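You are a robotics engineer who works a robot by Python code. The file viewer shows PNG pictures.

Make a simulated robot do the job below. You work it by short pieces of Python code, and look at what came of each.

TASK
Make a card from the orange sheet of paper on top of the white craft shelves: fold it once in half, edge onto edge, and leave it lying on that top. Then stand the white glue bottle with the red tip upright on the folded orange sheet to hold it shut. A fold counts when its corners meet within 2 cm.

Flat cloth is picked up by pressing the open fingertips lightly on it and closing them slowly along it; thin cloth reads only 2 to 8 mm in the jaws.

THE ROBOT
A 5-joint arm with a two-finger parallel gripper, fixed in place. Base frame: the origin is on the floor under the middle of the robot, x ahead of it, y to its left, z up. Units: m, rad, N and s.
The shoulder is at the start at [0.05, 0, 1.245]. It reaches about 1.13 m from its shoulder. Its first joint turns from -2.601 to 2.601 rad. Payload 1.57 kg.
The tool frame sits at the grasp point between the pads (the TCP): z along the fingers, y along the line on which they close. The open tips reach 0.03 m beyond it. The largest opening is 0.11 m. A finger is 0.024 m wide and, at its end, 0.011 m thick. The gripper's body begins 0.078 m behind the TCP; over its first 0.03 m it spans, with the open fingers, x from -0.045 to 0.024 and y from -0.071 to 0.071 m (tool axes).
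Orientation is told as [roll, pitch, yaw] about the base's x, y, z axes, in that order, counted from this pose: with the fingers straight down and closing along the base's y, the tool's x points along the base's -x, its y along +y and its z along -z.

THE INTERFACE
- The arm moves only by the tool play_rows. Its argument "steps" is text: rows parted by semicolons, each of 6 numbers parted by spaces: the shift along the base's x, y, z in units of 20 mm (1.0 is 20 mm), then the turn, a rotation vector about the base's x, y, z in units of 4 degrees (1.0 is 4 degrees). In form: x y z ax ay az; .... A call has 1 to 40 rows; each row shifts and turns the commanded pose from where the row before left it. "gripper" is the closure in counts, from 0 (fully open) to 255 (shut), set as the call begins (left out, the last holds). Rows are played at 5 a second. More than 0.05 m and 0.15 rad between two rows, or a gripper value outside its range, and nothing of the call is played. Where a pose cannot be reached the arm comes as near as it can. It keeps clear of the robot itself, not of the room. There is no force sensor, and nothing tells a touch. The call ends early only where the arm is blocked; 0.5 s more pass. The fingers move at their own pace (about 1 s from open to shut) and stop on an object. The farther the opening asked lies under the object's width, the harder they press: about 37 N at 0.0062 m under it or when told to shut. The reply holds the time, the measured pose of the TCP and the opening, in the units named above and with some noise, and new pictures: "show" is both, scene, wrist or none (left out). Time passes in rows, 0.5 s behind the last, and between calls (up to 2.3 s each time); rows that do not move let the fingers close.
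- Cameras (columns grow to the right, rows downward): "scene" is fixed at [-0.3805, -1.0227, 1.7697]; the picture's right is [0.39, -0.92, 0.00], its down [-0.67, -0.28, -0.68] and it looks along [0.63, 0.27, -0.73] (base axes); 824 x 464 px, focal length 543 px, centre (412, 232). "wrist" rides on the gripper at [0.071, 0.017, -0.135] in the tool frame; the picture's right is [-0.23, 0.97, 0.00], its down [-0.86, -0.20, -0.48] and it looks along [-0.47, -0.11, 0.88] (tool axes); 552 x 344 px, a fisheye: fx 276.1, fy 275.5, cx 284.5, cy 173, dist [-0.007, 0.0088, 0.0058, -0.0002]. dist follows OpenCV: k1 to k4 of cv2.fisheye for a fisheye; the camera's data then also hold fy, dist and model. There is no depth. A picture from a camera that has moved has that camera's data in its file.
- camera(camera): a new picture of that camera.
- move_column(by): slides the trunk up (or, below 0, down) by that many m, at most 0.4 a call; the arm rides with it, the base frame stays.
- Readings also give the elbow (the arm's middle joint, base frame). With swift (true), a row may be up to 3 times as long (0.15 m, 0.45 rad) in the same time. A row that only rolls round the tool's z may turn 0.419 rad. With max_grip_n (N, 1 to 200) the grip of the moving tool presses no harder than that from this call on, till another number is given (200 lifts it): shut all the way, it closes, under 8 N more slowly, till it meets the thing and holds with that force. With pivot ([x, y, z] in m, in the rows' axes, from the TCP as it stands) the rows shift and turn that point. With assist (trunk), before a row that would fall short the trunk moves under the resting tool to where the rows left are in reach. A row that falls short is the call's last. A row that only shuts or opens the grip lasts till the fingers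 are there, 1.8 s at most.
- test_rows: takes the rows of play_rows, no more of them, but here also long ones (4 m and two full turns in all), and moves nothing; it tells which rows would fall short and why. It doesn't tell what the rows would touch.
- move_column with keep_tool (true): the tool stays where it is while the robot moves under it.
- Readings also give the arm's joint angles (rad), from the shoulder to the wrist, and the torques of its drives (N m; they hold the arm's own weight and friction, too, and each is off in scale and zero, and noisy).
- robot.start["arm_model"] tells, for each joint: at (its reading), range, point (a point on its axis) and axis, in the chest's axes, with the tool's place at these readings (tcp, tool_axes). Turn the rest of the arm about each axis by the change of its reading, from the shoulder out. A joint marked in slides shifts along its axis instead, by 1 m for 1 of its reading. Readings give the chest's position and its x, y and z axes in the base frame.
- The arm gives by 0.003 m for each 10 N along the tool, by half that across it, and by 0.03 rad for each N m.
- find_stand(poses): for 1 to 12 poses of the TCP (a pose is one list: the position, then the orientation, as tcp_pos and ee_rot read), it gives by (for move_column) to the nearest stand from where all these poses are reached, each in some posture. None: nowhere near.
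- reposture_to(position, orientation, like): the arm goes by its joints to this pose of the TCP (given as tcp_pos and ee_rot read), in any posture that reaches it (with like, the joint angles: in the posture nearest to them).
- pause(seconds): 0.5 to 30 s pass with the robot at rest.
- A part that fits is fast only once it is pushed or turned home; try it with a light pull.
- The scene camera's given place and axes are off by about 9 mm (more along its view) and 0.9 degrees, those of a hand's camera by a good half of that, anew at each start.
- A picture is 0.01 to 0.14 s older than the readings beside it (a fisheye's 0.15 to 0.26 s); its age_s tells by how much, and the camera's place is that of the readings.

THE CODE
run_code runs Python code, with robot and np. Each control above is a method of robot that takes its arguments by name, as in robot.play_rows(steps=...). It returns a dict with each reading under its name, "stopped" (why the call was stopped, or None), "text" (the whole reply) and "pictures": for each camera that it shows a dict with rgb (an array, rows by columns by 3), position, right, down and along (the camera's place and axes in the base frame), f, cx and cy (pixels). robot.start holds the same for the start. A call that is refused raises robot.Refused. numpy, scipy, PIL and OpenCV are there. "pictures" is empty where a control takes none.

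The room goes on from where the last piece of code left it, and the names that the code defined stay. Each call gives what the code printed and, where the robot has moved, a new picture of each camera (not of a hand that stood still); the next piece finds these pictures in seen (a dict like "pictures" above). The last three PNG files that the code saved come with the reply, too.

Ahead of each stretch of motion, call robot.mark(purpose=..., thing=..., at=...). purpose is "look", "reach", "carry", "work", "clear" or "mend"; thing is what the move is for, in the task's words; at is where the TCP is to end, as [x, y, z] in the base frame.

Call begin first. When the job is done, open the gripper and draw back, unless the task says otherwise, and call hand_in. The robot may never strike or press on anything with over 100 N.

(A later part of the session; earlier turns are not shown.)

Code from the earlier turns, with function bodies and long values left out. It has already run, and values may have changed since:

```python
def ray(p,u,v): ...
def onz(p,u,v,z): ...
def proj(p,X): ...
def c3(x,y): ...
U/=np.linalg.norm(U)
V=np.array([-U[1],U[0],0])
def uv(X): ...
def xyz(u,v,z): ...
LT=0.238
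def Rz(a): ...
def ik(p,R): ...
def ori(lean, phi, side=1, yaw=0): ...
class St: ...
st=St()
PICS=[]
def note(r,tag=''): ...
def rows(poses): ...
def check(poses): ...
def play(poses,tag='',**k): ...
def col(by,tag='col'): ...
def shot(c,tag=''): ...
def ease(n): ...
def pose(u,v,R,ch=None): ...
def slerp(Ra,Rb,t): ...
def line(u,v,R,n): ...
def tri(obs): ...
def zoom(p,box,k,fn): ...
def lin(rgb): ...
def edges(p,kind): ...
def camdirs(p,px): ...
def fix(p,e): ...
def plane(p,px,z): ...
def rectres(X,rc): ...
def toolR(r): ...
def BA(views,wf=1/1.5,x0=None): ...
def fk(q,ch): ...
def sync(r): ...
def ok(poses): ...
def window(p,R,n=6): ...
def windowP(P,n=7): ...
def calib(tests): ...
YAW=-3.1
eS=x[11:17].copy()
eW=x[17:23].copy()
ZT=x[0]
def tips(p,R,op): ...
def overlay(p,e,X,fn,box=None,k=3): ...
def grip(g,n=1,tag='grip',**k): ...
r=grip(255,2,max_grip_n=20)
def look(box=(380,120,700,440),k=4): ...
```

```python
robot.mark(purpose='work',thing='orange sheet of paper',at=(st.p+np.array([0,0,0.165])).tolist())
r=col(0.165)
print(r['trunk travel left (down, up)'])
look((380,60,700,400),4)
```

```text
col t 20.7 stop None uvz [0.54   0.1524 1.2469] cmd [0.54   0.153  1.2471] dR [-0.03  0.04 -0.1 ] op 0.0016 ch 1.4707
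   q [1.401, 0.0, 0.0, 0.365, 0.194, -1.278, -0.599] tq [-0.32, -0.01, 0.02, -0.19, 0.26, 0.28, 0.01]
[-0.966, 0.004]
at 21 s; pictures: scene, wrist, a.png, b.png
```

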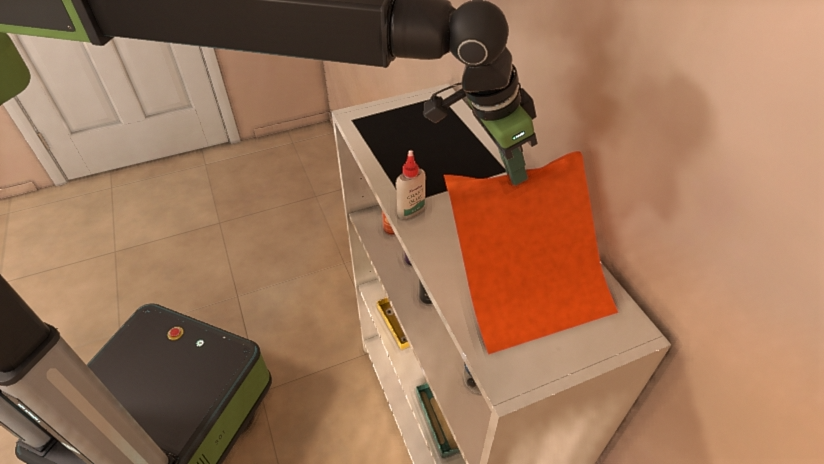

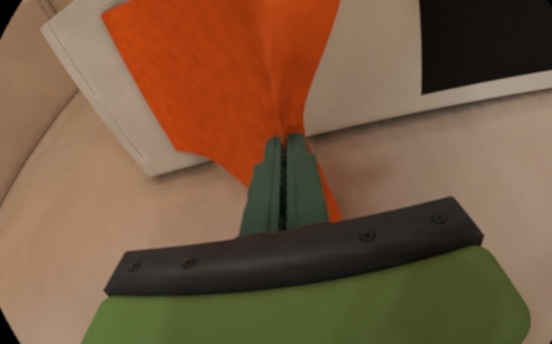

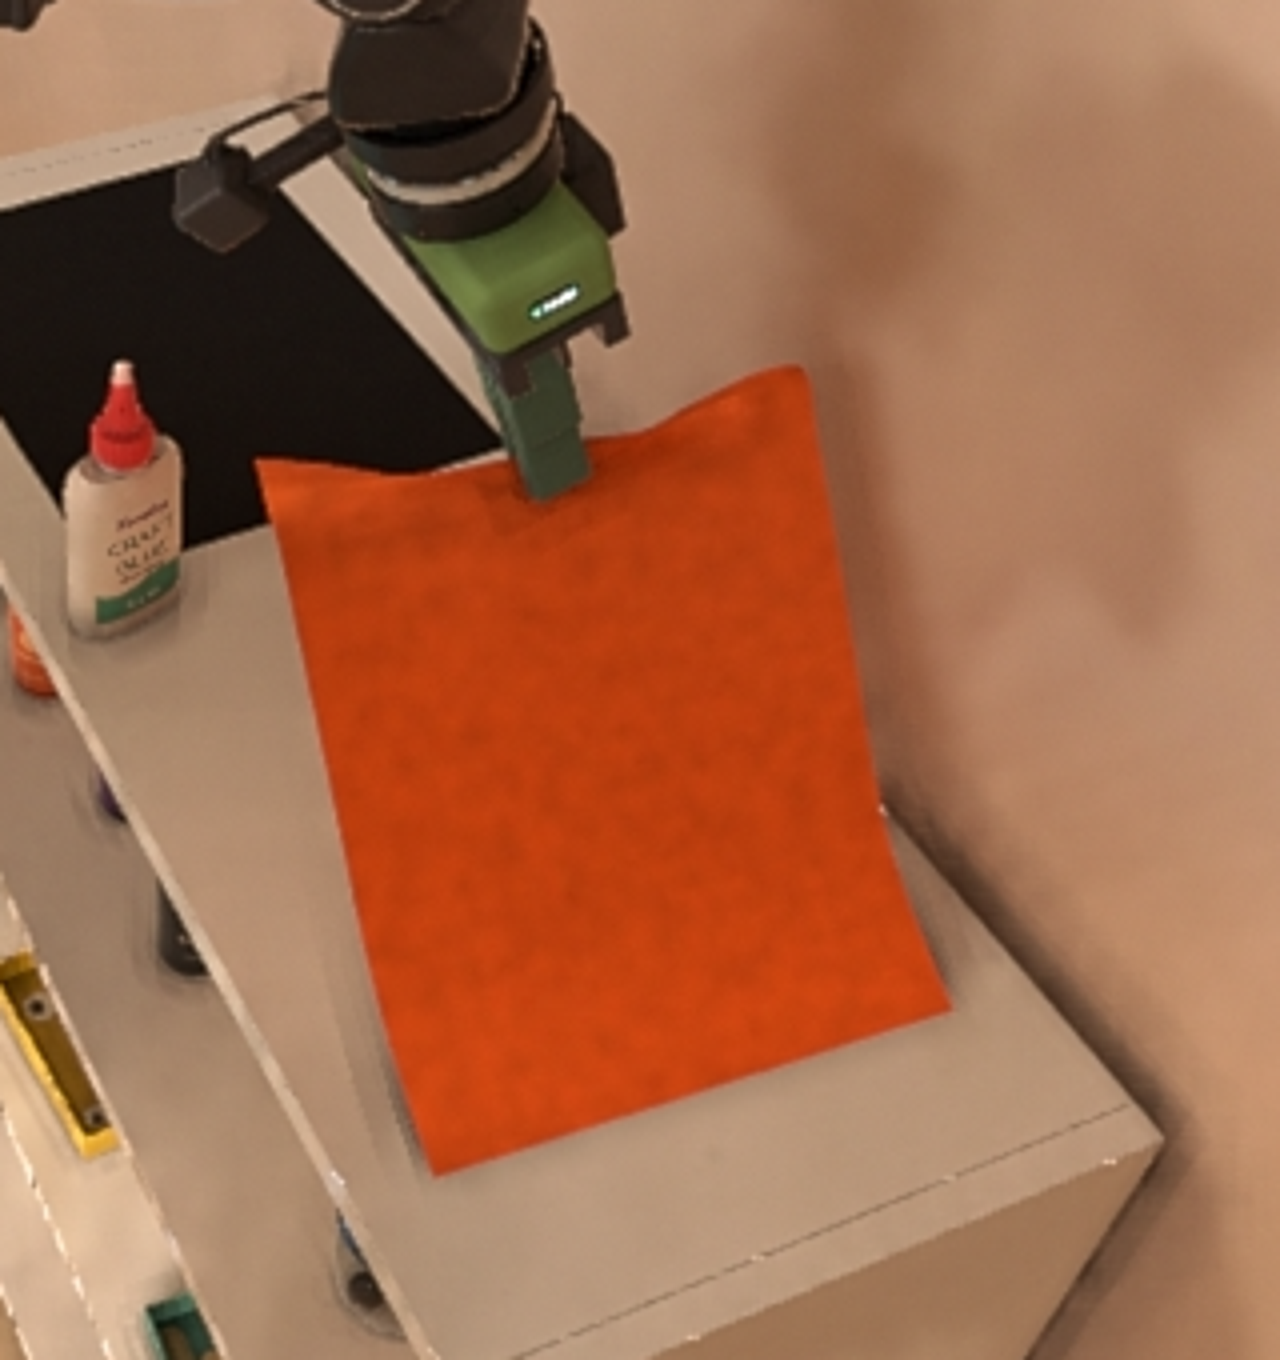

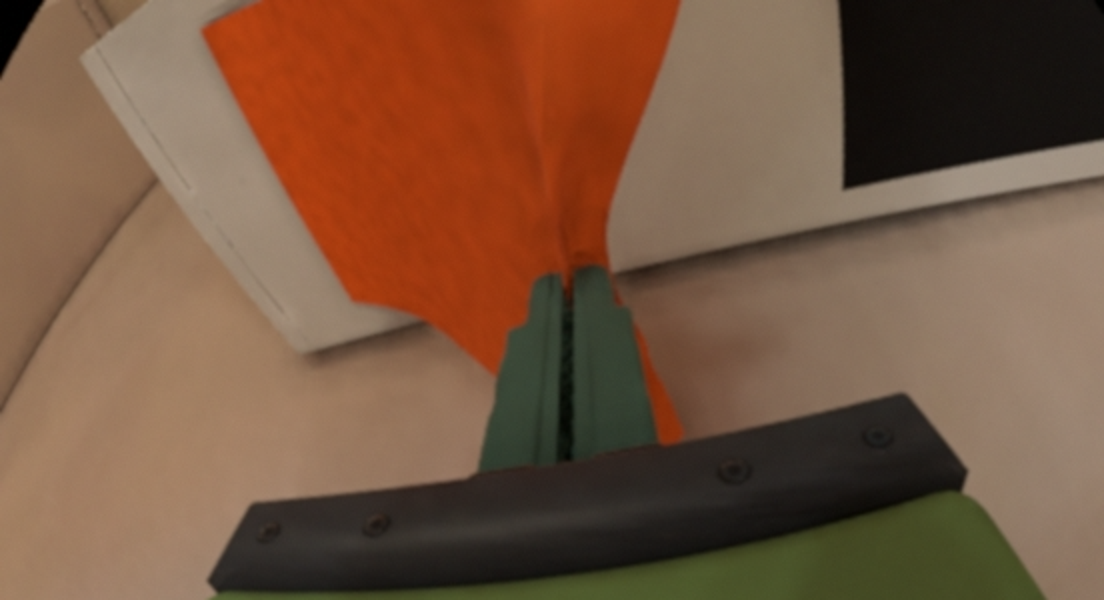

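```python
Sx=fix(PICS[-2][2],eS);Wx=fix(PICS[-1][2],eW)
def c4(x,y): return (380+(x+.5)/4-.5,60+(y+.5)/4-.5)
D_=uv(plane(Sx,[c4(437,1177),c4(951,1008)],ZT)[0]);print(D_)
print(uv(plane(Wx,[(101.5,15),(177,150)],ZT)[0]))
def omask(p):
    a=p['rgb'].astype(float);R,G,B=a[...,0],a[...,1],a[...,2]
    return (R>70)&(B<0.3*R)&(G>0.2*R)&(G<0.5*R)
m=omask(Sx);m[:,:430]=0
def onv(p,px,v0,u0,sl):
    d=camdirs(p,px)@np.stack([p['right'],p['down'],p['along']]);o=uv(p['position'])[0];dd=np.stack([d@U,d@V,d[:,2]],1)
    t=(v0+sl*(o[0]-u0)-o[1])/(dd[:,1]-sl*dd[:,0]);return o+dd*t[:,None]
sl=-(D_[1,0]-D_[0,0])/(D_[1,1]-D_[0,1]);print(sl)
Lf=[(np.where(m[y])[0].min()-.5,y) for y in range(177,353,10)]
Rt_=[(np.where(m[y])[0].max()+.5,y) for y in range(155,312,10)]
print(onv(Sx,Lf,D_[0,1],D_[0,0],sl));print(onv(Sx,Rt_,D_[1,1],D_[1,0],sl))
```

```text
[[0.7129 0.0357 1.0503]
 [0.7275 0.2602 1.0503]]
[[0.7111 0.0373 1.0503]
 [0.7273 0.2619 1.0503]]
-0.06503904787550842
[[0.5122 0.0487 1.2352]
 [0.5214 0.0481 1.2231]
 [0.5378 0.0471 1.2171]
 [0.5471 0.0464 1.205 ]
 [0.5564 0.0458 1.1927]
 [0.5692 0.045  1.1837]
 [0.5787 0.0444 1.1714]
 [0.5882 0.0438 1.159 ]
 [0.5978 0.0432 1.1465]
 [0.6074 0.0425 1.1339]
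 [0.6171 0.0419 1.1212]
 [0.6269 0.0413 1.1085]
 [0.6368 0.0406 1.0956]
 [0.6497 0.0398 1.0866]
 [0.6626 0.0389 1.0776]
 [0.6754 0.0381 1.0687]
 [0.6854 0.0375 1.0557]
 [0.7008 0.0364 1.051 ]]
[[0.5487 0.2718 1.2317]
 [0.5572 0.2713 1.2182]
 [0.568  0.2706 1.2064]
 [0.5788 0.2699 1.1945]
 [0.5897 0.2691 1.1826]
 [0.6006 0.2684 1.1706]
 [0.6095 0.2679 1.1566]
 [0.6186 0.2673 1.1425]
 [0.6297 0.2665 1.1303]
 [0.6388 0.2659 1.116 ]
 [0.652  0.2651 1.1058]
 [0.6614 0.2645 1.0912]
 [0.6745 0.2636 1.081 ]
 [0.6877 0.2628 1.0708]
 [0.7044 0.2617 1.0651]
 [0.7174 0.2608 1.055 ]]
at 21 s; pictures: none, as the robot has not moved
```

```python
import re
def tippose(u,v,lean,phi,yaw=None,ch=None):
    R=ori(lean,phi,-1,YAW if yaw is None else yaw);ch=st.ch if ch is None else ch
    t=xyz(u,v,ch+(LT+0.03)*R[2,2]);return (t-0.03*R[:,2],R)
def tipnow(): return uv(st.p+0.03*st.R[:,2])[0]
st.par=np.array([*tipnow()[:2],20,0,YAW])
def tpath(par,n):
    a=st.par.copy();b=np.array(par,float);return [tippose(*(a+(b-a)*t)) for t in ease(n)]
def go(P,tag='',par=None,**k):
    for _ in range(6):
        r=play(P,tag,**k)
        m=re.search(r'as far as the arm can: row (\d+)',r['text'])
        if not m: break
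        print([l for l in r['text'].split('\n') if 'row' in l]);i=int(m.group(1))
        q=r['joint angles'];pf,Rf=fk(q,st.ch);Rm=toolR(r);st.R=slerp(Rf,Rm,0.5);st.p=np.r_[(pf[:2]+np.array(r['tcp_pos'][:2]))/2,st.ch+LT*st.R[2,2]]
        P=P[i-1:]
        if r['stopped']: break
    if par is not None: st.par=np.array(par,float)
    return r
print(st.par,st.ch)
par=(0.47,0.166,20,48,YAW);P=tpath(par,14);check(P);print(uv(P[-1][0]+0.03*P[-1][1][:,2]))
robot.mark(purpose='work',thing='orange sheet of paper',at=P[-1][0].tolist())
r=go(P,'tilt',par)
look((380,20,700,400),3)
```

```text
[ 0.5406  0.1632 20.      0.     -3.1   ] 1.4707
q min [ 1.1202  0.2559 -0.7368 -1.2732 -0.6001  1.4707] max [ 1.3989  0.3642  0.1855 -1.0141 -0.2286  1.4707]
every row is in reach
[[0.47   0.166  1.3022]]
tilt t 24.0 stop None uvz [0.4491 0.1557 1.3208] cmd [0.4485 0.1569 1.3211] dR [0.18 0.02 0.05] op 0.0016 ch 1.4705
   q [1.122, 0.0, 0.0, 0.257, -0.735, -1.014, -0.232] tq [-0.28, -0.02, 0.02, 0.22, -0.85, 0.42, 0.01]
at 25 s; pictures: scene, wrist, a.png, b.png
```

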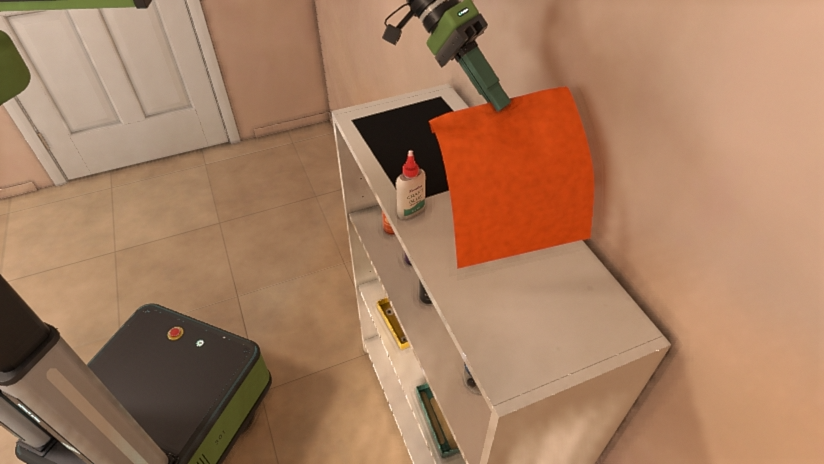

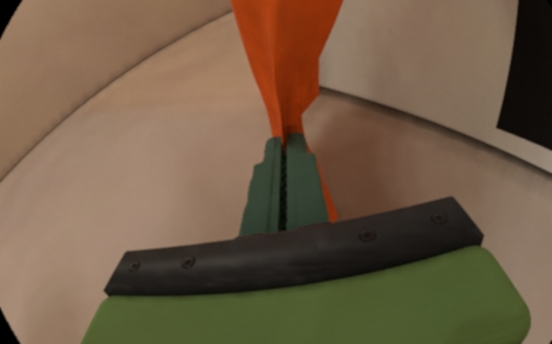

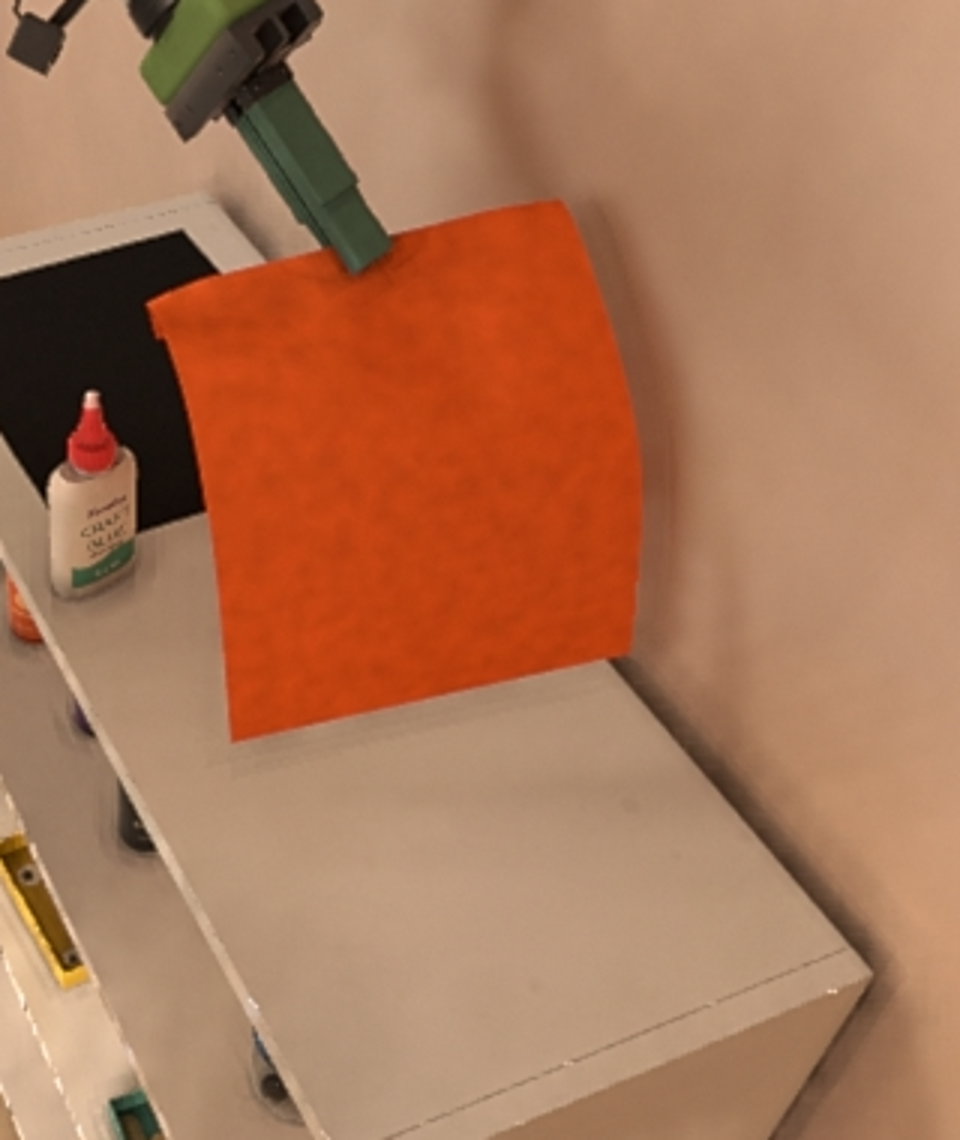

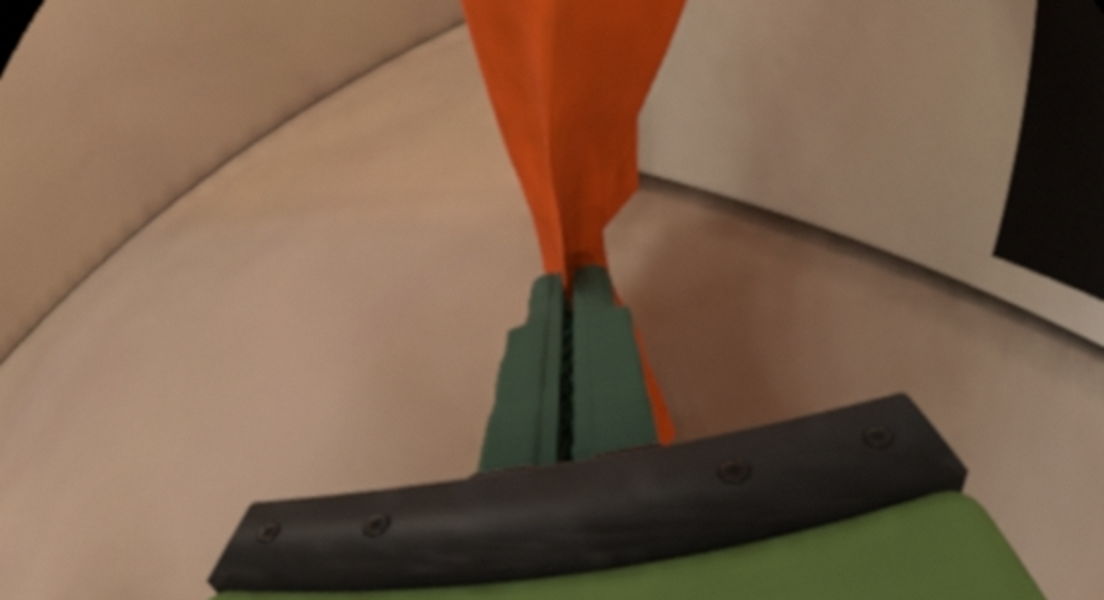

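```python
Sx=fix(PICS[-2][2],eS);m=omask(Sx);m[:,:428]=0
ys=np.where(m.any(1))[0];print(ys.min(),ys.max())
Lf=[(np.where(m[y])[0].min()-.5,y) for y in list(range(122,266,10))+[266]]
Rt_=[(np.where(m[y])[0].max()+.5,y) for y in list(range(89,238,10))+[237]]
A_=onv(Sx,Lf,0.0525,0.47,-0.06);B_=onv(Sx,Rt_,0.2775,0.47,-0.06)
print(A_);print(B_)
```

```text
87 266
[[0.4405 0.0543 1.2853]
 [0.4574 0.0533 1.2786]
 [0.4816 0.0518 1.2775]
 [0.4942 0.051  1.2684]
 [0.5031 0.0505 1.2565]
 [0.5121 0.05   1.2445]
 [0.5212 0.0494 1.2324]
 [0.5338 0.0487 1.2232]
 [0.5396 0.0483 1.2079]
 [0.5454 0.048  1.1924]
 [0.5513 0.0476 1.1765]
 [0.5574 0.0473 1.1603]
 [0.5636 0.0469 1.1438]
 [0.5699 0.0465 1.127 ]
 [0.5763 0.0461 1.1099]
 [0.581  0.0458 1.1053]]
[[0.4764 0.2771 1.3064]
 [0.4938 0.2761 1.2992]
 [0.5087 0.2752 1.2906]
 [0.5213 0.2744 1.2806]
 [0.5339 0.2737 1.2706]
 [0.5464 0.2729 1.2607]
 [0.5589 0.2722 1.2508]
 [0.5693 0.2715 1.2393]
 [0.5798 0.2709 1.2277]
 [0.5883 0.2704 1.2145]
 [0.5928 0.2701 1.1976]
 [0.5995 0.2697 1.1822]
 [0.6042 0.2694 1.1646]
 [0.6091 0.2692 1.1466]
 [0.6141 0.2689 1.1282]
 [0.6177 0.2686 1.1127]]
at 25 s; pictures: none, as the robot has not moved
```

```python
from scipy.integrate import solve_bvp
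def hang(L,Lg,th0,Nf=0,Hf=0):
    # th: angle below horizontal; Nf, Hf: table forces at the tip, in units of weight per length
    def f(s,y): return np.vstack([y[1],-(((L-s)-Nf)*np.cos(y[0])-Hf*np.sin(y[0]))/Lg**3,np.cos(y[0]),-np.sin(y[0])])
    s_=np.linspace(0,L,40);y=np.zeros((4,40));y[0]=0.9
    so=solve_bvp(f,lambda a,b:np.array([a[0]-th0,b[1],a[2],a[3]]),s_,y);return so.sol(s_)
for L in(0.24,0.25):
  for Lg in(0.07,0.09,0.11,0.13):
    for th0 in(-10,10,25,35):
        y=hang(L,Lg,np.radians(th0));print(L,Lg,th0,'tip',y[2:,-1].round(3),'ang',np.degrees(y[0,[10,20,39]]).round(0),'k0',y[1,0].round(1))
```

```text
0.24 0.07 -10 tip [ 0.074 -0.209] ang [64. 81. 85.] k0 38.2
0.24 0.07 10 tip [ 0.061 -0.22 ] ang [70. 83. 86.] k0 32.2
0.24 0.07 25 tip [ 0.051 -0.227] ang [74. 85. 87.] k0 27.0
0.24 0.07 35 tip [ 0.044 -0.23 ] ang [77. 85. 88.] k0 23.3
0.24 0.09 -10 tip [ 0.121 -0.188] ang [48. 68. 74.] k0 25.1
0.24 0.09 10 tip [ 0.1   -0.206] ang [57. 73. 78.] k0 21.2
0.24 0.09 25 tip [ 0.083 -0.218] ang [64. 76. 80.] k0 17.9
0.24 0.09 35 tip [ 0.071 -0.224] ang [68. 78. 82.] k0 15.4
0.24 0.11 -10 tip [ 0.168 -0.154] ang [33. 51. 57.] k0 17.1
0.24 0.11 10 tip [ 0.14  -0.185] ang [46. 60. 65.] k0 14.7
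0.24 0.11 25 tip [ 0.116 -0.204] ang [54. 66. 70.] k0 12.4
0.24 0.11 35 tip [ 0.1   -0.214] ang [60. 70. 73.] k0 10.7
0.24 0.13 -10 tip [ 0.204 -0.111] ang [21. 35. 41.] k0 11.8
0.24 0.13 10 tip [ 0.173 -0.159] ang [36. 48. 52.] k0 10.3
0.24 0.13 25 tip [ 0.146 -0.187] ang [47. 57. 60.] k0 8.8
0.24 0.13 35 tip [ 0.125 -0.202] ang [54. 62. 65.] k0 7.6
0.25 0.07 -10 tip [ 0.071 -0.22 ] ang [67. 83. 86.] k0 39.2
0.25 0.07 10 tip [ 0.059 -0.231] ang [72. 84. 87.] k0 33.0
0.25 0.07 25 tip [ 0.049 -0.237] ang [75. 86. 88.] k0 27.7
0.25 0.07 35 tip [ 0.042 -0.241] ang [78. 86. 88.] k0 23.8
0.25 0.09 -10 tip [ 0.116 -0.2  ] ang [51. 70. 76.] k0 25.9
0.25 0.09 10 tip [ 0.096 -0.218] ang [59. 75. 79.] k0 21.9
0.25 0.09 25 tip [ 0.08  -0.229] ang [65. 78. 82.] k0 18.4
0.25 0.09 35 tip [ 0.068 -0.235] ang [69. 80. 83.] k0 15.8
0.25 0.11 -10 tip [ 0.165 -0.169] ang [36. 55. 61.] k0 17.9
0.25 0.11 10 tip [ 0.137 -0.198] ang [48. 63. 68.] k0 15.3
0.25 0.11 25 tip [ 0.114 -0.216] ang [56. 68. 72.] k0 12.9
0.25 0.11 35 tip [ 0.097 -0.226] ang [62. 72. 75.] k0 11.1
0.25 0.13 -10 tip [ 0.205 -0.128] ang [24. 39. 45.] k0 12.5
0.25 0.13 10 tip [ 0.173 -0.173] ang [38. 51. 56.] k0 10.8
0.25 0.13 25 tip [ 0.144 -0.199] ang [49. 59. 63.] k0 9.2
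0.25 0.13 35 tip [ 0.124 -0.214] ang [55. 64. 67.] k0 8.0
at 25 s; pictures: none, as the robot has not moved
```

```python
from scipy.optimize import minimize
NS=24;LF=0.245;LG=0.10;ds=LF/NS
def shape(th): return np.r_[0,np.cumsum(ds*np.cos(th))],np.r_[0,np.cumsum(-ds*np.sin(th))]
def energy(th,phi,h):
    x_,z_=shape(th);B=LG**3
    return 1e3*(B/2*(np.sum(np.diff(th)**2)/ds+(th[0]-np.radians(33-phi))**2/(0.03+ds/2))+ds*np.sum((z_[1:]+z_[:-1])/2)+3e3*np.sum(np.minimum(z_[1:-1]+h,0)**2))
def solve(th,phi,h,dx=None):
    if dx is None: return minimize(energy,th,args=(phi,9),method='BFGS').x,0,0
    def run(dx,h,hf):
        return minimize(energy,th,args=(phi,hf),method='SLSQP',constraints={'type':'eq','fun':lambda t:100*np.array([shape(t)[0][-1]-dx,shape(t)[1][-1]+h])},options={'maxiter':300,'ftol':1e-10})
    a=run(dx,h,h);e=5e-4
    H=(run(dx-e,h,h).fun-a.fun)/e/1e3;N=(run(dx,h-e,h-e).fun-a.fun)/e/1e3
    return a.x,H,N
th=np.ones(NS)
for phi in(48,40,35,30,25):
    th,_,_=solve(th,phi,0);x_,z_=shape(th);print(phi,'h',round(st.ch-0.2518*np.cos(np.radians(phi))-ZT,3),x_[-1].round(3),z_[-1].round(3),np.degrees(th[[0,-1]]).round(0))
th,_,_=solve(th,31,0);dx0=shape(th)[0][-1]
for phi,dx,h in [(30,dx0-.01,None),(28,dx0-.03,None),(24,dx0-.06,None),(18,dx0-.09,None),(12,dx0-.12,None),(6,-.035,None),(6,-.035,.13),(6,-.035,.09),(6,-.035,.05),(6,-.035,.02),(6,-.035,.005)]:
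    h=h or st.ch-0.2518*np.cos(np.radians(phi))-ZT
    th,H,N=solve(th,phi,h,dx);x_,z_=shape(th);print(phi,round(dx,3),round(h,3),'H/N',round(H/N,2),'N',round(N,3),'ang',np.degrees(th[[0,-1]]).round(0),'bulge',x_.max().round(3),'top',(z_.max()+h).round(3))
```

```text
48 h 0.252 0.113 -0.207 [19. 74.]
40 h 0.227 0.104 -0.213 [25. 75.]
35 h 0.214 0.099 -0.217 [29. 76.]
30 h 0.202 0.094 -0.22 [32. 77.]
25 h 0.192 0.089 -0.223 [36. 78.]
30 0.085 0.202 H/N 0.23 N 0.234 ang [ 19. 102.] bulge 0.095 top 0.202
28 0.065 0.198 H/N 0.14 N 0.253 ang [ 19. 116.] bulge 0.091 top 0.198
24 0.035 0.19 H/N 0.02 N 0.266 ang [ 21. 135.] bulge 0.084 top 0.19
18 0.005 0.181 H/N -0.11 N 0.268 ang [ 25. 152.] bulge 0.075 top 0.181
12 -0.025 0.174 H/N -0.2 N 0.252 ang [ 32. 164.] bulge 0.061 top 0.174
6 -0.035 0.17 H/N -0.26 N 0.252 ang [ 36. 169.] bulge 0.057 top 0.17
6 -0.035 0.13 H/N -0.0 N 94.8 ang [ 27. 180.] bulge 0.071 top 0.13
6 -0.035 0.09 H/N -0.13 N 0.595 ang [ 12. 180.] bulge 0.083 top 0.09
6 -0.035 0.05 H/N 0.06 N 0.833 ang [ -5. 180.] bulge 0.089 top 0.059
6 -0.035 0.02 H/N 0.22 N 0.967 ang [-20. 180.] bulge 0.088 top 0.05
6 -0.035 0.005 H/N 0.31 N 1.001 ang [-27. 180.] bulge 0.086 top 0.046
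at 25 s; pictures: none, as the robot has not moved
```

```python
P=tpath((0.365,0.158,20,41,0),10)
n=18
for t in np.arange(1,n+1)/n:
    e=(1-np.cos(np.pi*t))/2;f=np.sin(np.pi/2*t)*0.4+0.6*t
    P.append(tippose(0.365+0.14*e,0.158,20,41-35*(0.5*f+0.5*e),0))
check(P)
print([ (round(uv(p+0.03*R[:,2])[0,0],3),round((p+0.03*R[:,2])[2]-ZT,3)) for p,R in P[9:]])
robot.mark(purpose='work',thing='orange sheet of paper',at=P[-1][0].tolist())
r=go(P,'curl',(0.505,0.158,20,6,0))
look((380,60,700,400),3)
```

```text
q min [ 1.0282  0.2153 -0.734  -1.2237 -0.6152  1.4707] max [ 1.3517  0.3294  0.1112 -1.0153 -0.2185  1.4707]
every row is in reach
[(np.float64(0.365), np.float64(0.23)), (np.float64(0.366), np.float64(0.227)), (np.float64(0.369), np.float64(0.222)), (np.float64(0.374), np.float64(0.217)), (np.float64(0.381), np.float64(0.212)), (np.float64(0.39), np.float64(0.207)), (np.float64(0.4), np.float64(0.201)), (np.float64(0.411), np.float64(0.196)), (np.float64(0.423), np.float64(0.191)), (np.float64(0.435), np.float64(0.187)), (np.float64(0.447), np.float64(0.183)), (np.float64(0.459), np.float64(0.18)), (np.float64(0.47), np.float64(0.177)), (np.float64(0.48), np.float64(0.175)), (np.float64(0.489), np.float64(0.173)), (np.float64(0.496), np.float64(0.172)), (np.float64(0.501), np.float64(0.171)), (np.float64(0.504), np.float64(0.17)), (np.float64(0.505), np.float64(0.17))]
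curl t 31.3 stop None uvz [0.5032 0.148  1.2481] cmd [0.5021 0.1477 1.2483] dR [ 0.21 -0.03 -0.08] op 0.0016 ch 1.4711
   q [1.353, 0.0, 0.0, 0.33, 0.112, -1.227, -0.614] tq [0.42, -0.04, 0.0, -0.42, 0.18, 0.3, -0.02]
at 31 s; pictures: scene, wrist, a.png, b.png
```

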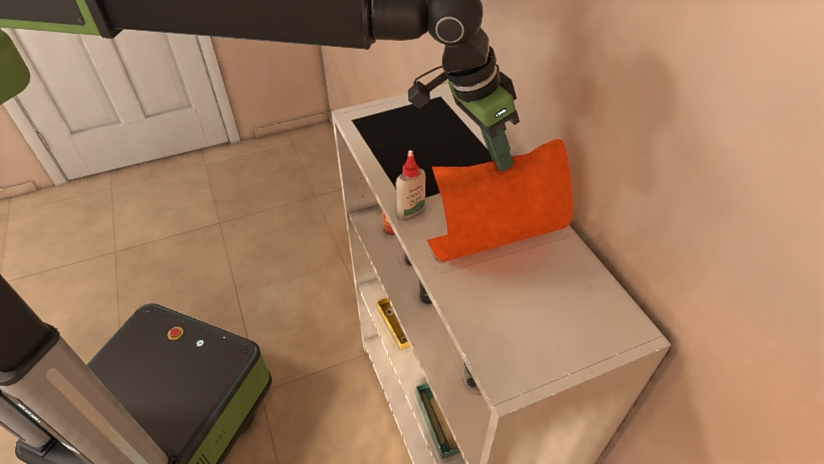

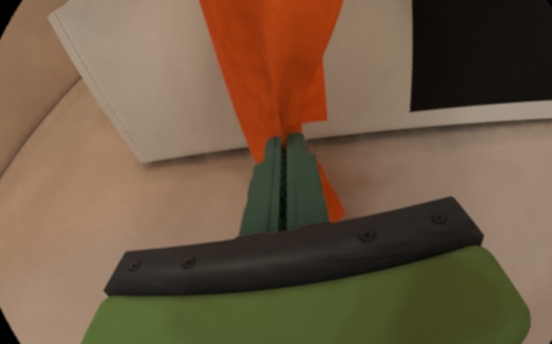

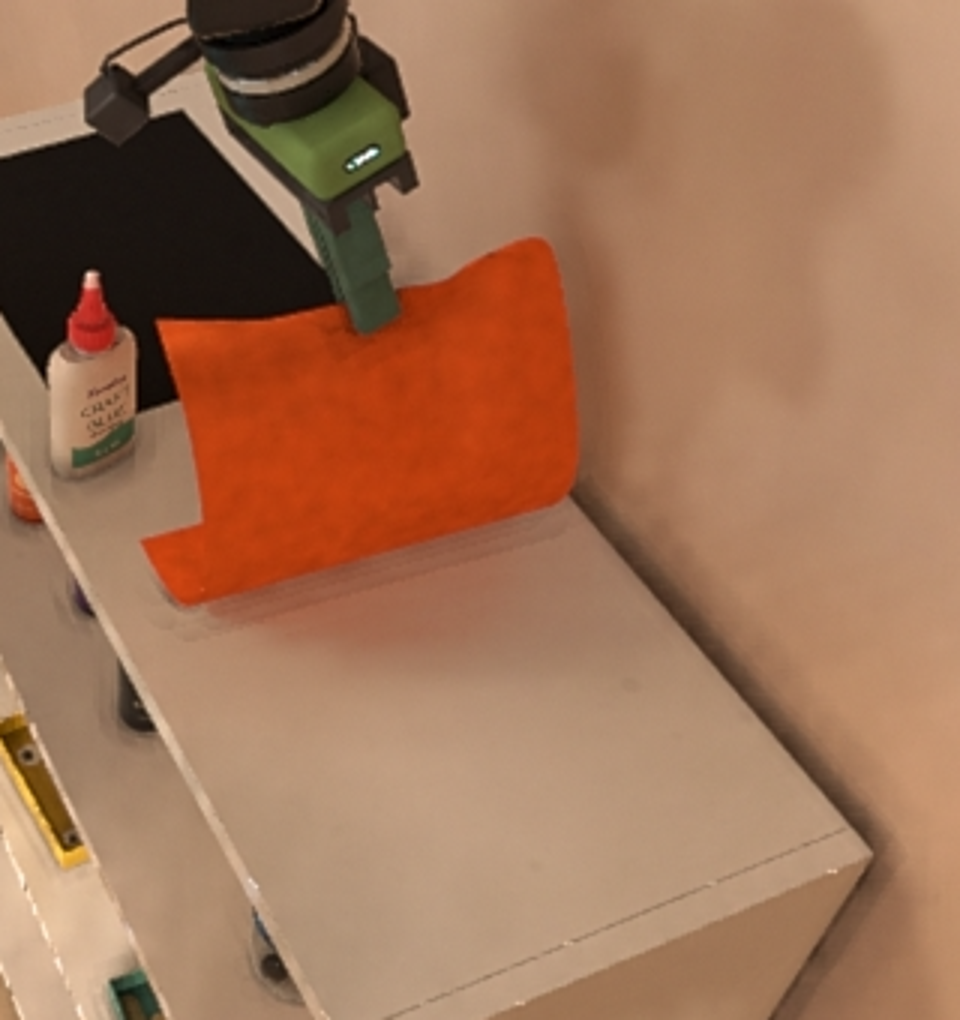

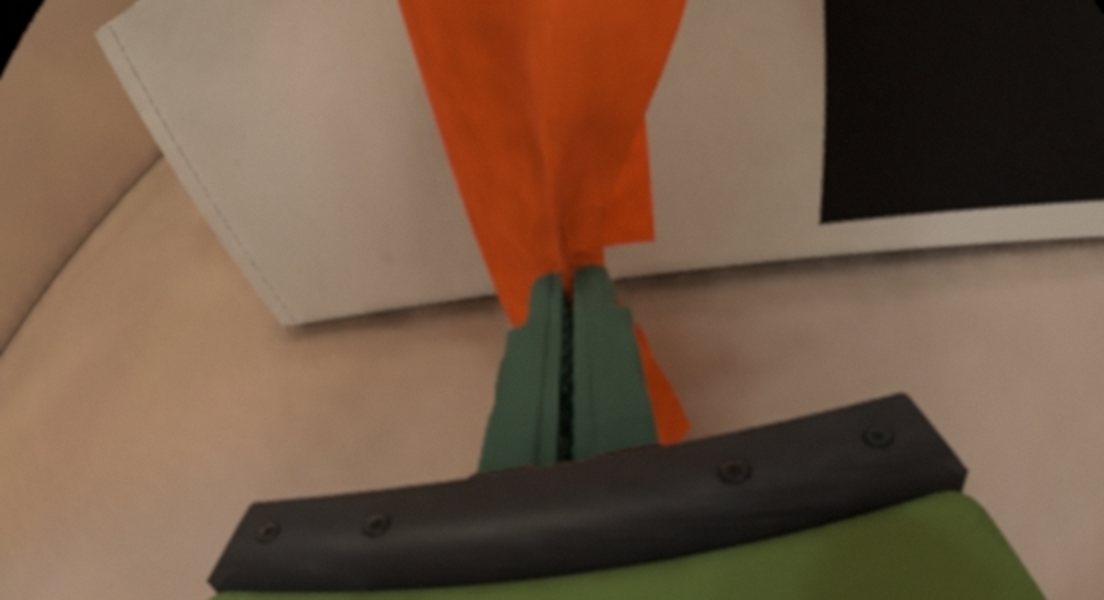

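```python
Sx=fix(PICS[-2][2],eS);Wx=fix(PICS[-1][2],eW)
def zp(box,k,x,y): return (box[0]+(x+.5)/k-.5,box[1]+(y+.5)/k-.5)
b=(380,60)
print('D',uv(plane(Sx,[zp(b,3,141,540),zp(b,3,201,523),zp(b,3,165,582)],ZT)[0]))
print('C',uv(plane(Wx,[zp((0,0),2,654,240),zp((0,0),2,645,115),zp((0,0),2,606,246)],ZT)[0]))
print('tip',tipnow())
print('A on v=.05',onv(Sx,[zp(b,3,157,320)],0.05,0.47,0))
```

```text
D [[0.4651 0.0459 1.0503]
 [0.467  0.0848 1.0503]
 [0.5008 0.0451 1.0503]]
C [[0.4782 0.2698 1.0503]
 [0.4718 0.1749 1.0503]
 [0.5116 0.2693 1.0503]]
tip [0.505  0.158  1.2202]
A on v=.05 [[0.4694 0.05   1.2224]]
at 31 s; pictures: none, as the robot has not moved
```

```python
par=(0.491,0.160,20,6,-3.3);P=tpath(par,3)
robot.mark(purpose='work',thing='orange sheet of paper',at=(P[-1][0]-np.array([0,0,0.164])).tolist())
r=go(P,'align',par)
r=col(-0.135)
look((380,120,640,340),5)
```

```text
align t 32.4 stop None uvz [0.4893 0.1497 1.2492] cmd [0.4875 0.1499 1.2483] dR [ 0.14  0.11 -0.22] op 0.0016 ch 1.4711
   q [1.33, 0.0, 0.0, 0.323, 0.08, -1.22, -0.529] tq [-0.46, -0.02, -0.03, -0.24, 0.05, 0.4, 0.05]
col t 34.4 stop None uvz [0.4879 0.15   1.1137] cmd [0.4875 0.1499 1.1133] dR [ 0.14  0.11 -0.22] op 0.0016 ch 1.3354
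   q [1.33, 0.0, 0.0, 0.323, 0.08, -1.218, -0.529] tq [0.4, -0.04, -0.05, -0.22, 0.15, 0.43, -0.01]
at 34 s; pictures: scene, wrist, a.png, b.png
```

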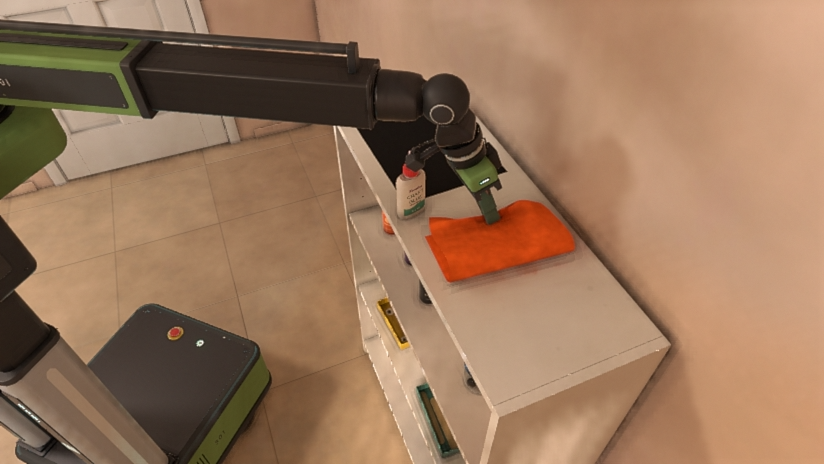

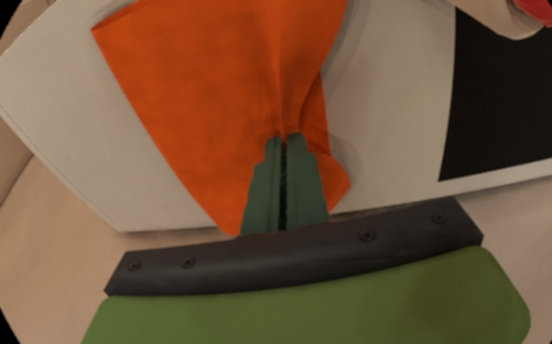

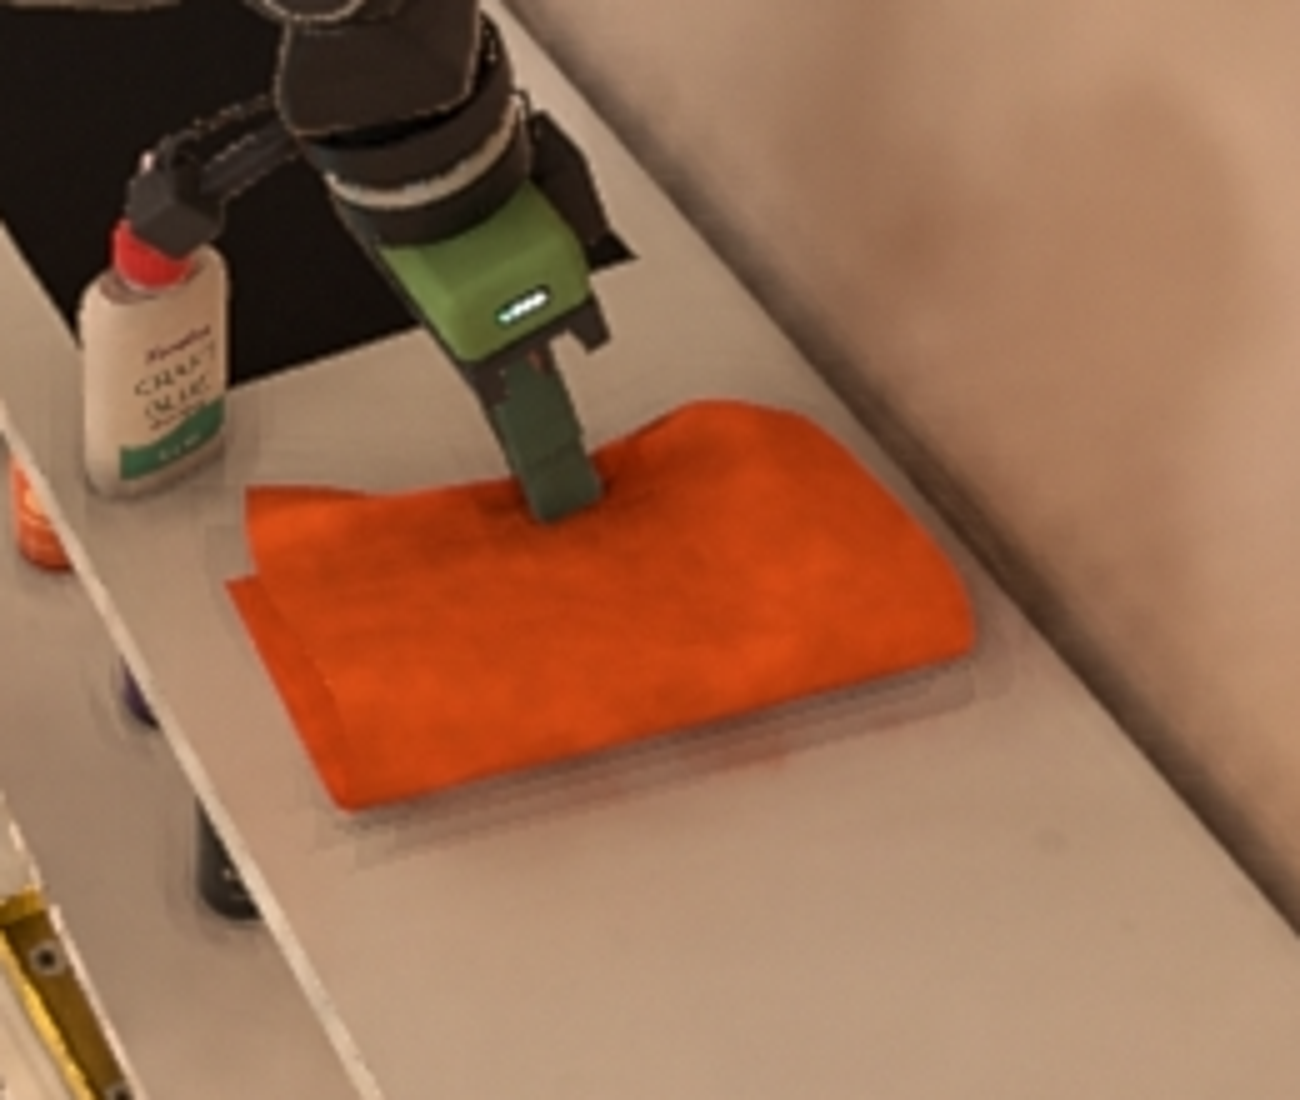

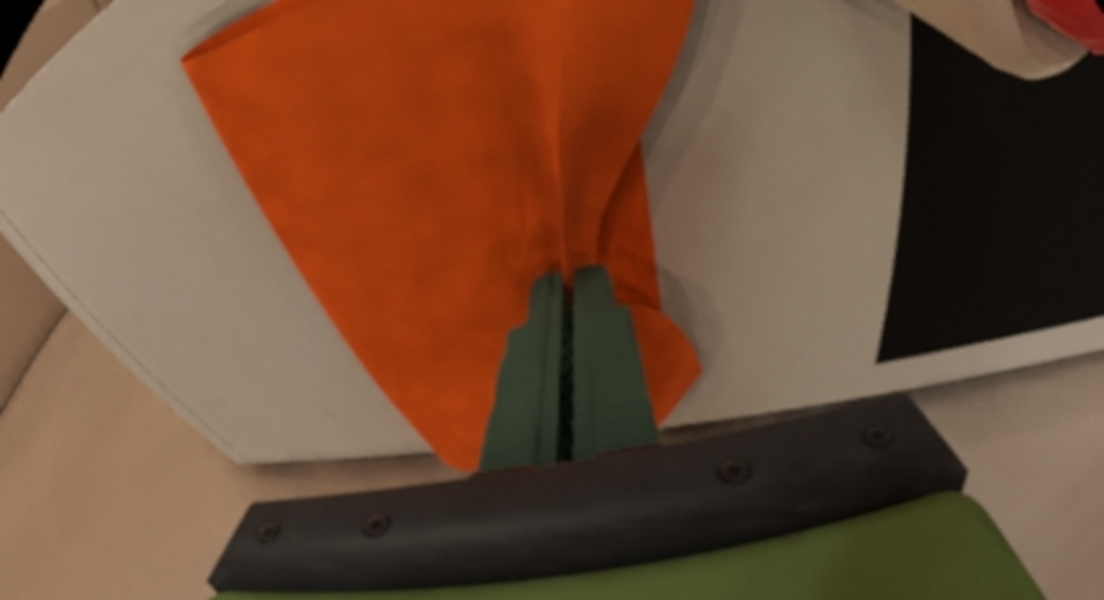

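```python
Sx=fix(PICS[-2][2],eS);Wx=fix(PICS[-1][2],eW);b=(380,120)
print('D',uv(plane(Sx,[zp(b,5,225,583),zp(b,5,256,574),zp(b,5,290,700)],ZT)[0]))
print('bottom edge',uv(plane(Wx,[zp((0,0),2,640,145),zp((0,0),2,661,305)],ZT)[0]))
print('top edge mid',uv(plane(Wx,[zp((0,0),2,600,240),zp((0,0),2,603,262)],1.083)[0]))
print('tip',tipnow())
print('A on v',onv(Sx,[zp(b,5,246,490)],0.048,0.47,0))
for z in(1.065,1.075): print('fold',uv(plane(Wx,[zp((0,0),2,182,60),zp((0,0),2,300,275),zp((0,0),2,445,462)],z)[0]))
zoom(PICS[-1][2],(230,20,400,240),5,'a.png')
```

```text
D [[0.4559 0.046  1.0503]
 [0.4564 0.0581 1.0503]
 [0.5151 0.044  1.0503]]
bottom edge [[0.4612 0.1264 1.0503]
 [0.467  0.2035 1.0503]]
top edge mid [[0.4784 0.1382 1.083 ]
 [0.4795 0.1471 1.083 ]]
tip [0.491  0.16   1.0852]
A on v [[0.4671 0.048  1.1076]]
fold [[0.5902 0.0382 1.065 ]
 [0.6011 0.1356 1.065 ]
 [0.6068 0.2873 1.065 ]]
fold [[0.5812 0.038  1.075 ]
 [0.5914 0.129  1.075 ]
 [0.5968 0.2707 1.075 ]]
at 34 s; pictures: a.png
```

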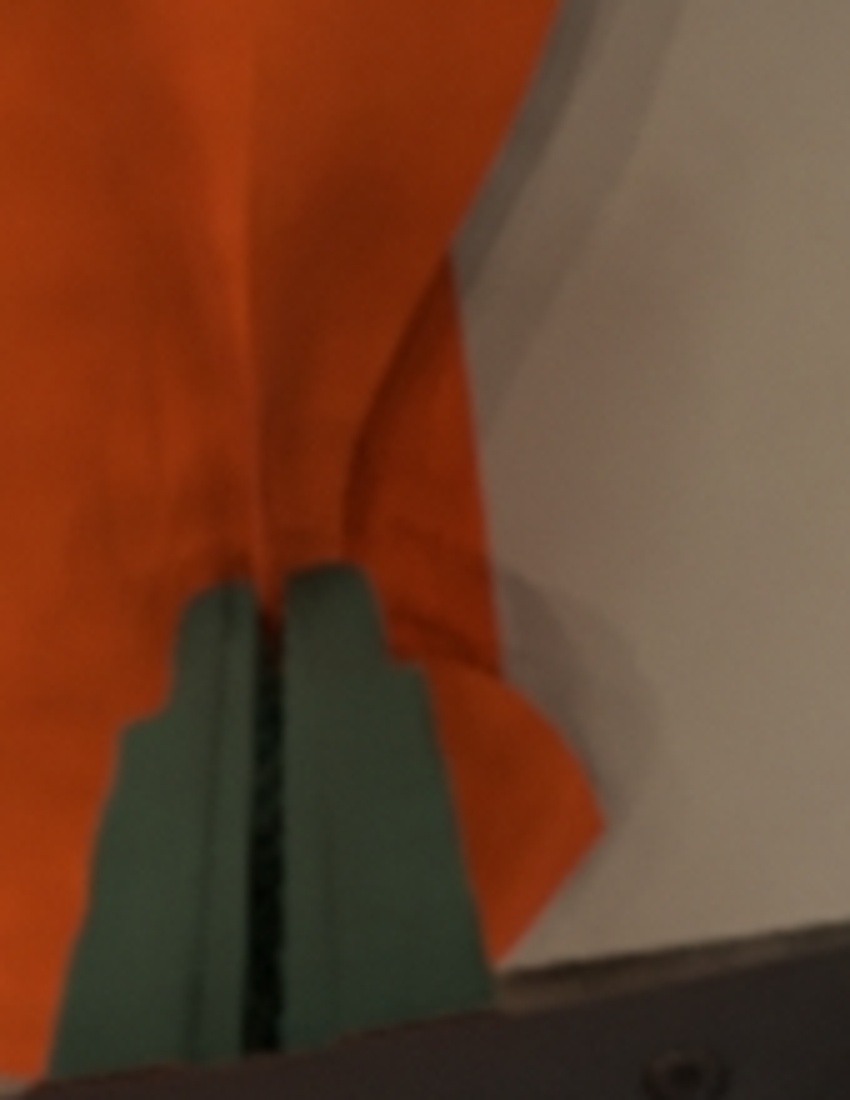

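```python
def fpt(p,R,op,side=1): # lowest point of the outer (+1) or inner (-1) fingertip
    c=np.array([p+R@np.array([0.012,side*(op/2+t),0.03]) for t in(0.0,0.008)]);return c[np.argmin(c[:,2])]
par=(0.478,0.160,20,6,-3.6);P=tpath(par,2)
r=go(P,'align',par)
print(uv(fpt(st.p,st.R,0.0016)),uv(fpt(st.p,st.R,0.0016,-1)))
r=col(1.051+0.008-fpt(st.p,st.R,0.0016)[2])
look((380,120,640,340),5)
```

```text
align t 35.3 stop None uvz [0.4748 0.1505 1.1127] cmd [0.4744 0.1499 1.1133] dR [0.14 0.11 0.19] op 0.0016 ch 1.3355
   q [1.316, 0.0, 0.0, 0.318, 0.075, -1.218, -0.515] tq [-0.24, 0.0, -0.03, 0.34, 0.21, 0.31, 0.02]
[[0.469  0.1493 1.0802]] [[0.4785 0.1487 1.0812]]
col t 36.1 stop None uvz [0.476  0.1502 1.0925] cmd [0.4744 0.1499 1.092 ] dR [ 0.01 -0.09  0.15] op 0.0016 ch 1.3144
   q [1.318, 0.0, 0.0, 0.316, 0.077, -1.216, -0.515] tq [0.23, -0.07, 0.0, -0.48, 0.12, 0.16, -0.01]
at 36 s; pictures: scene, wrist, a.png, b.png
```

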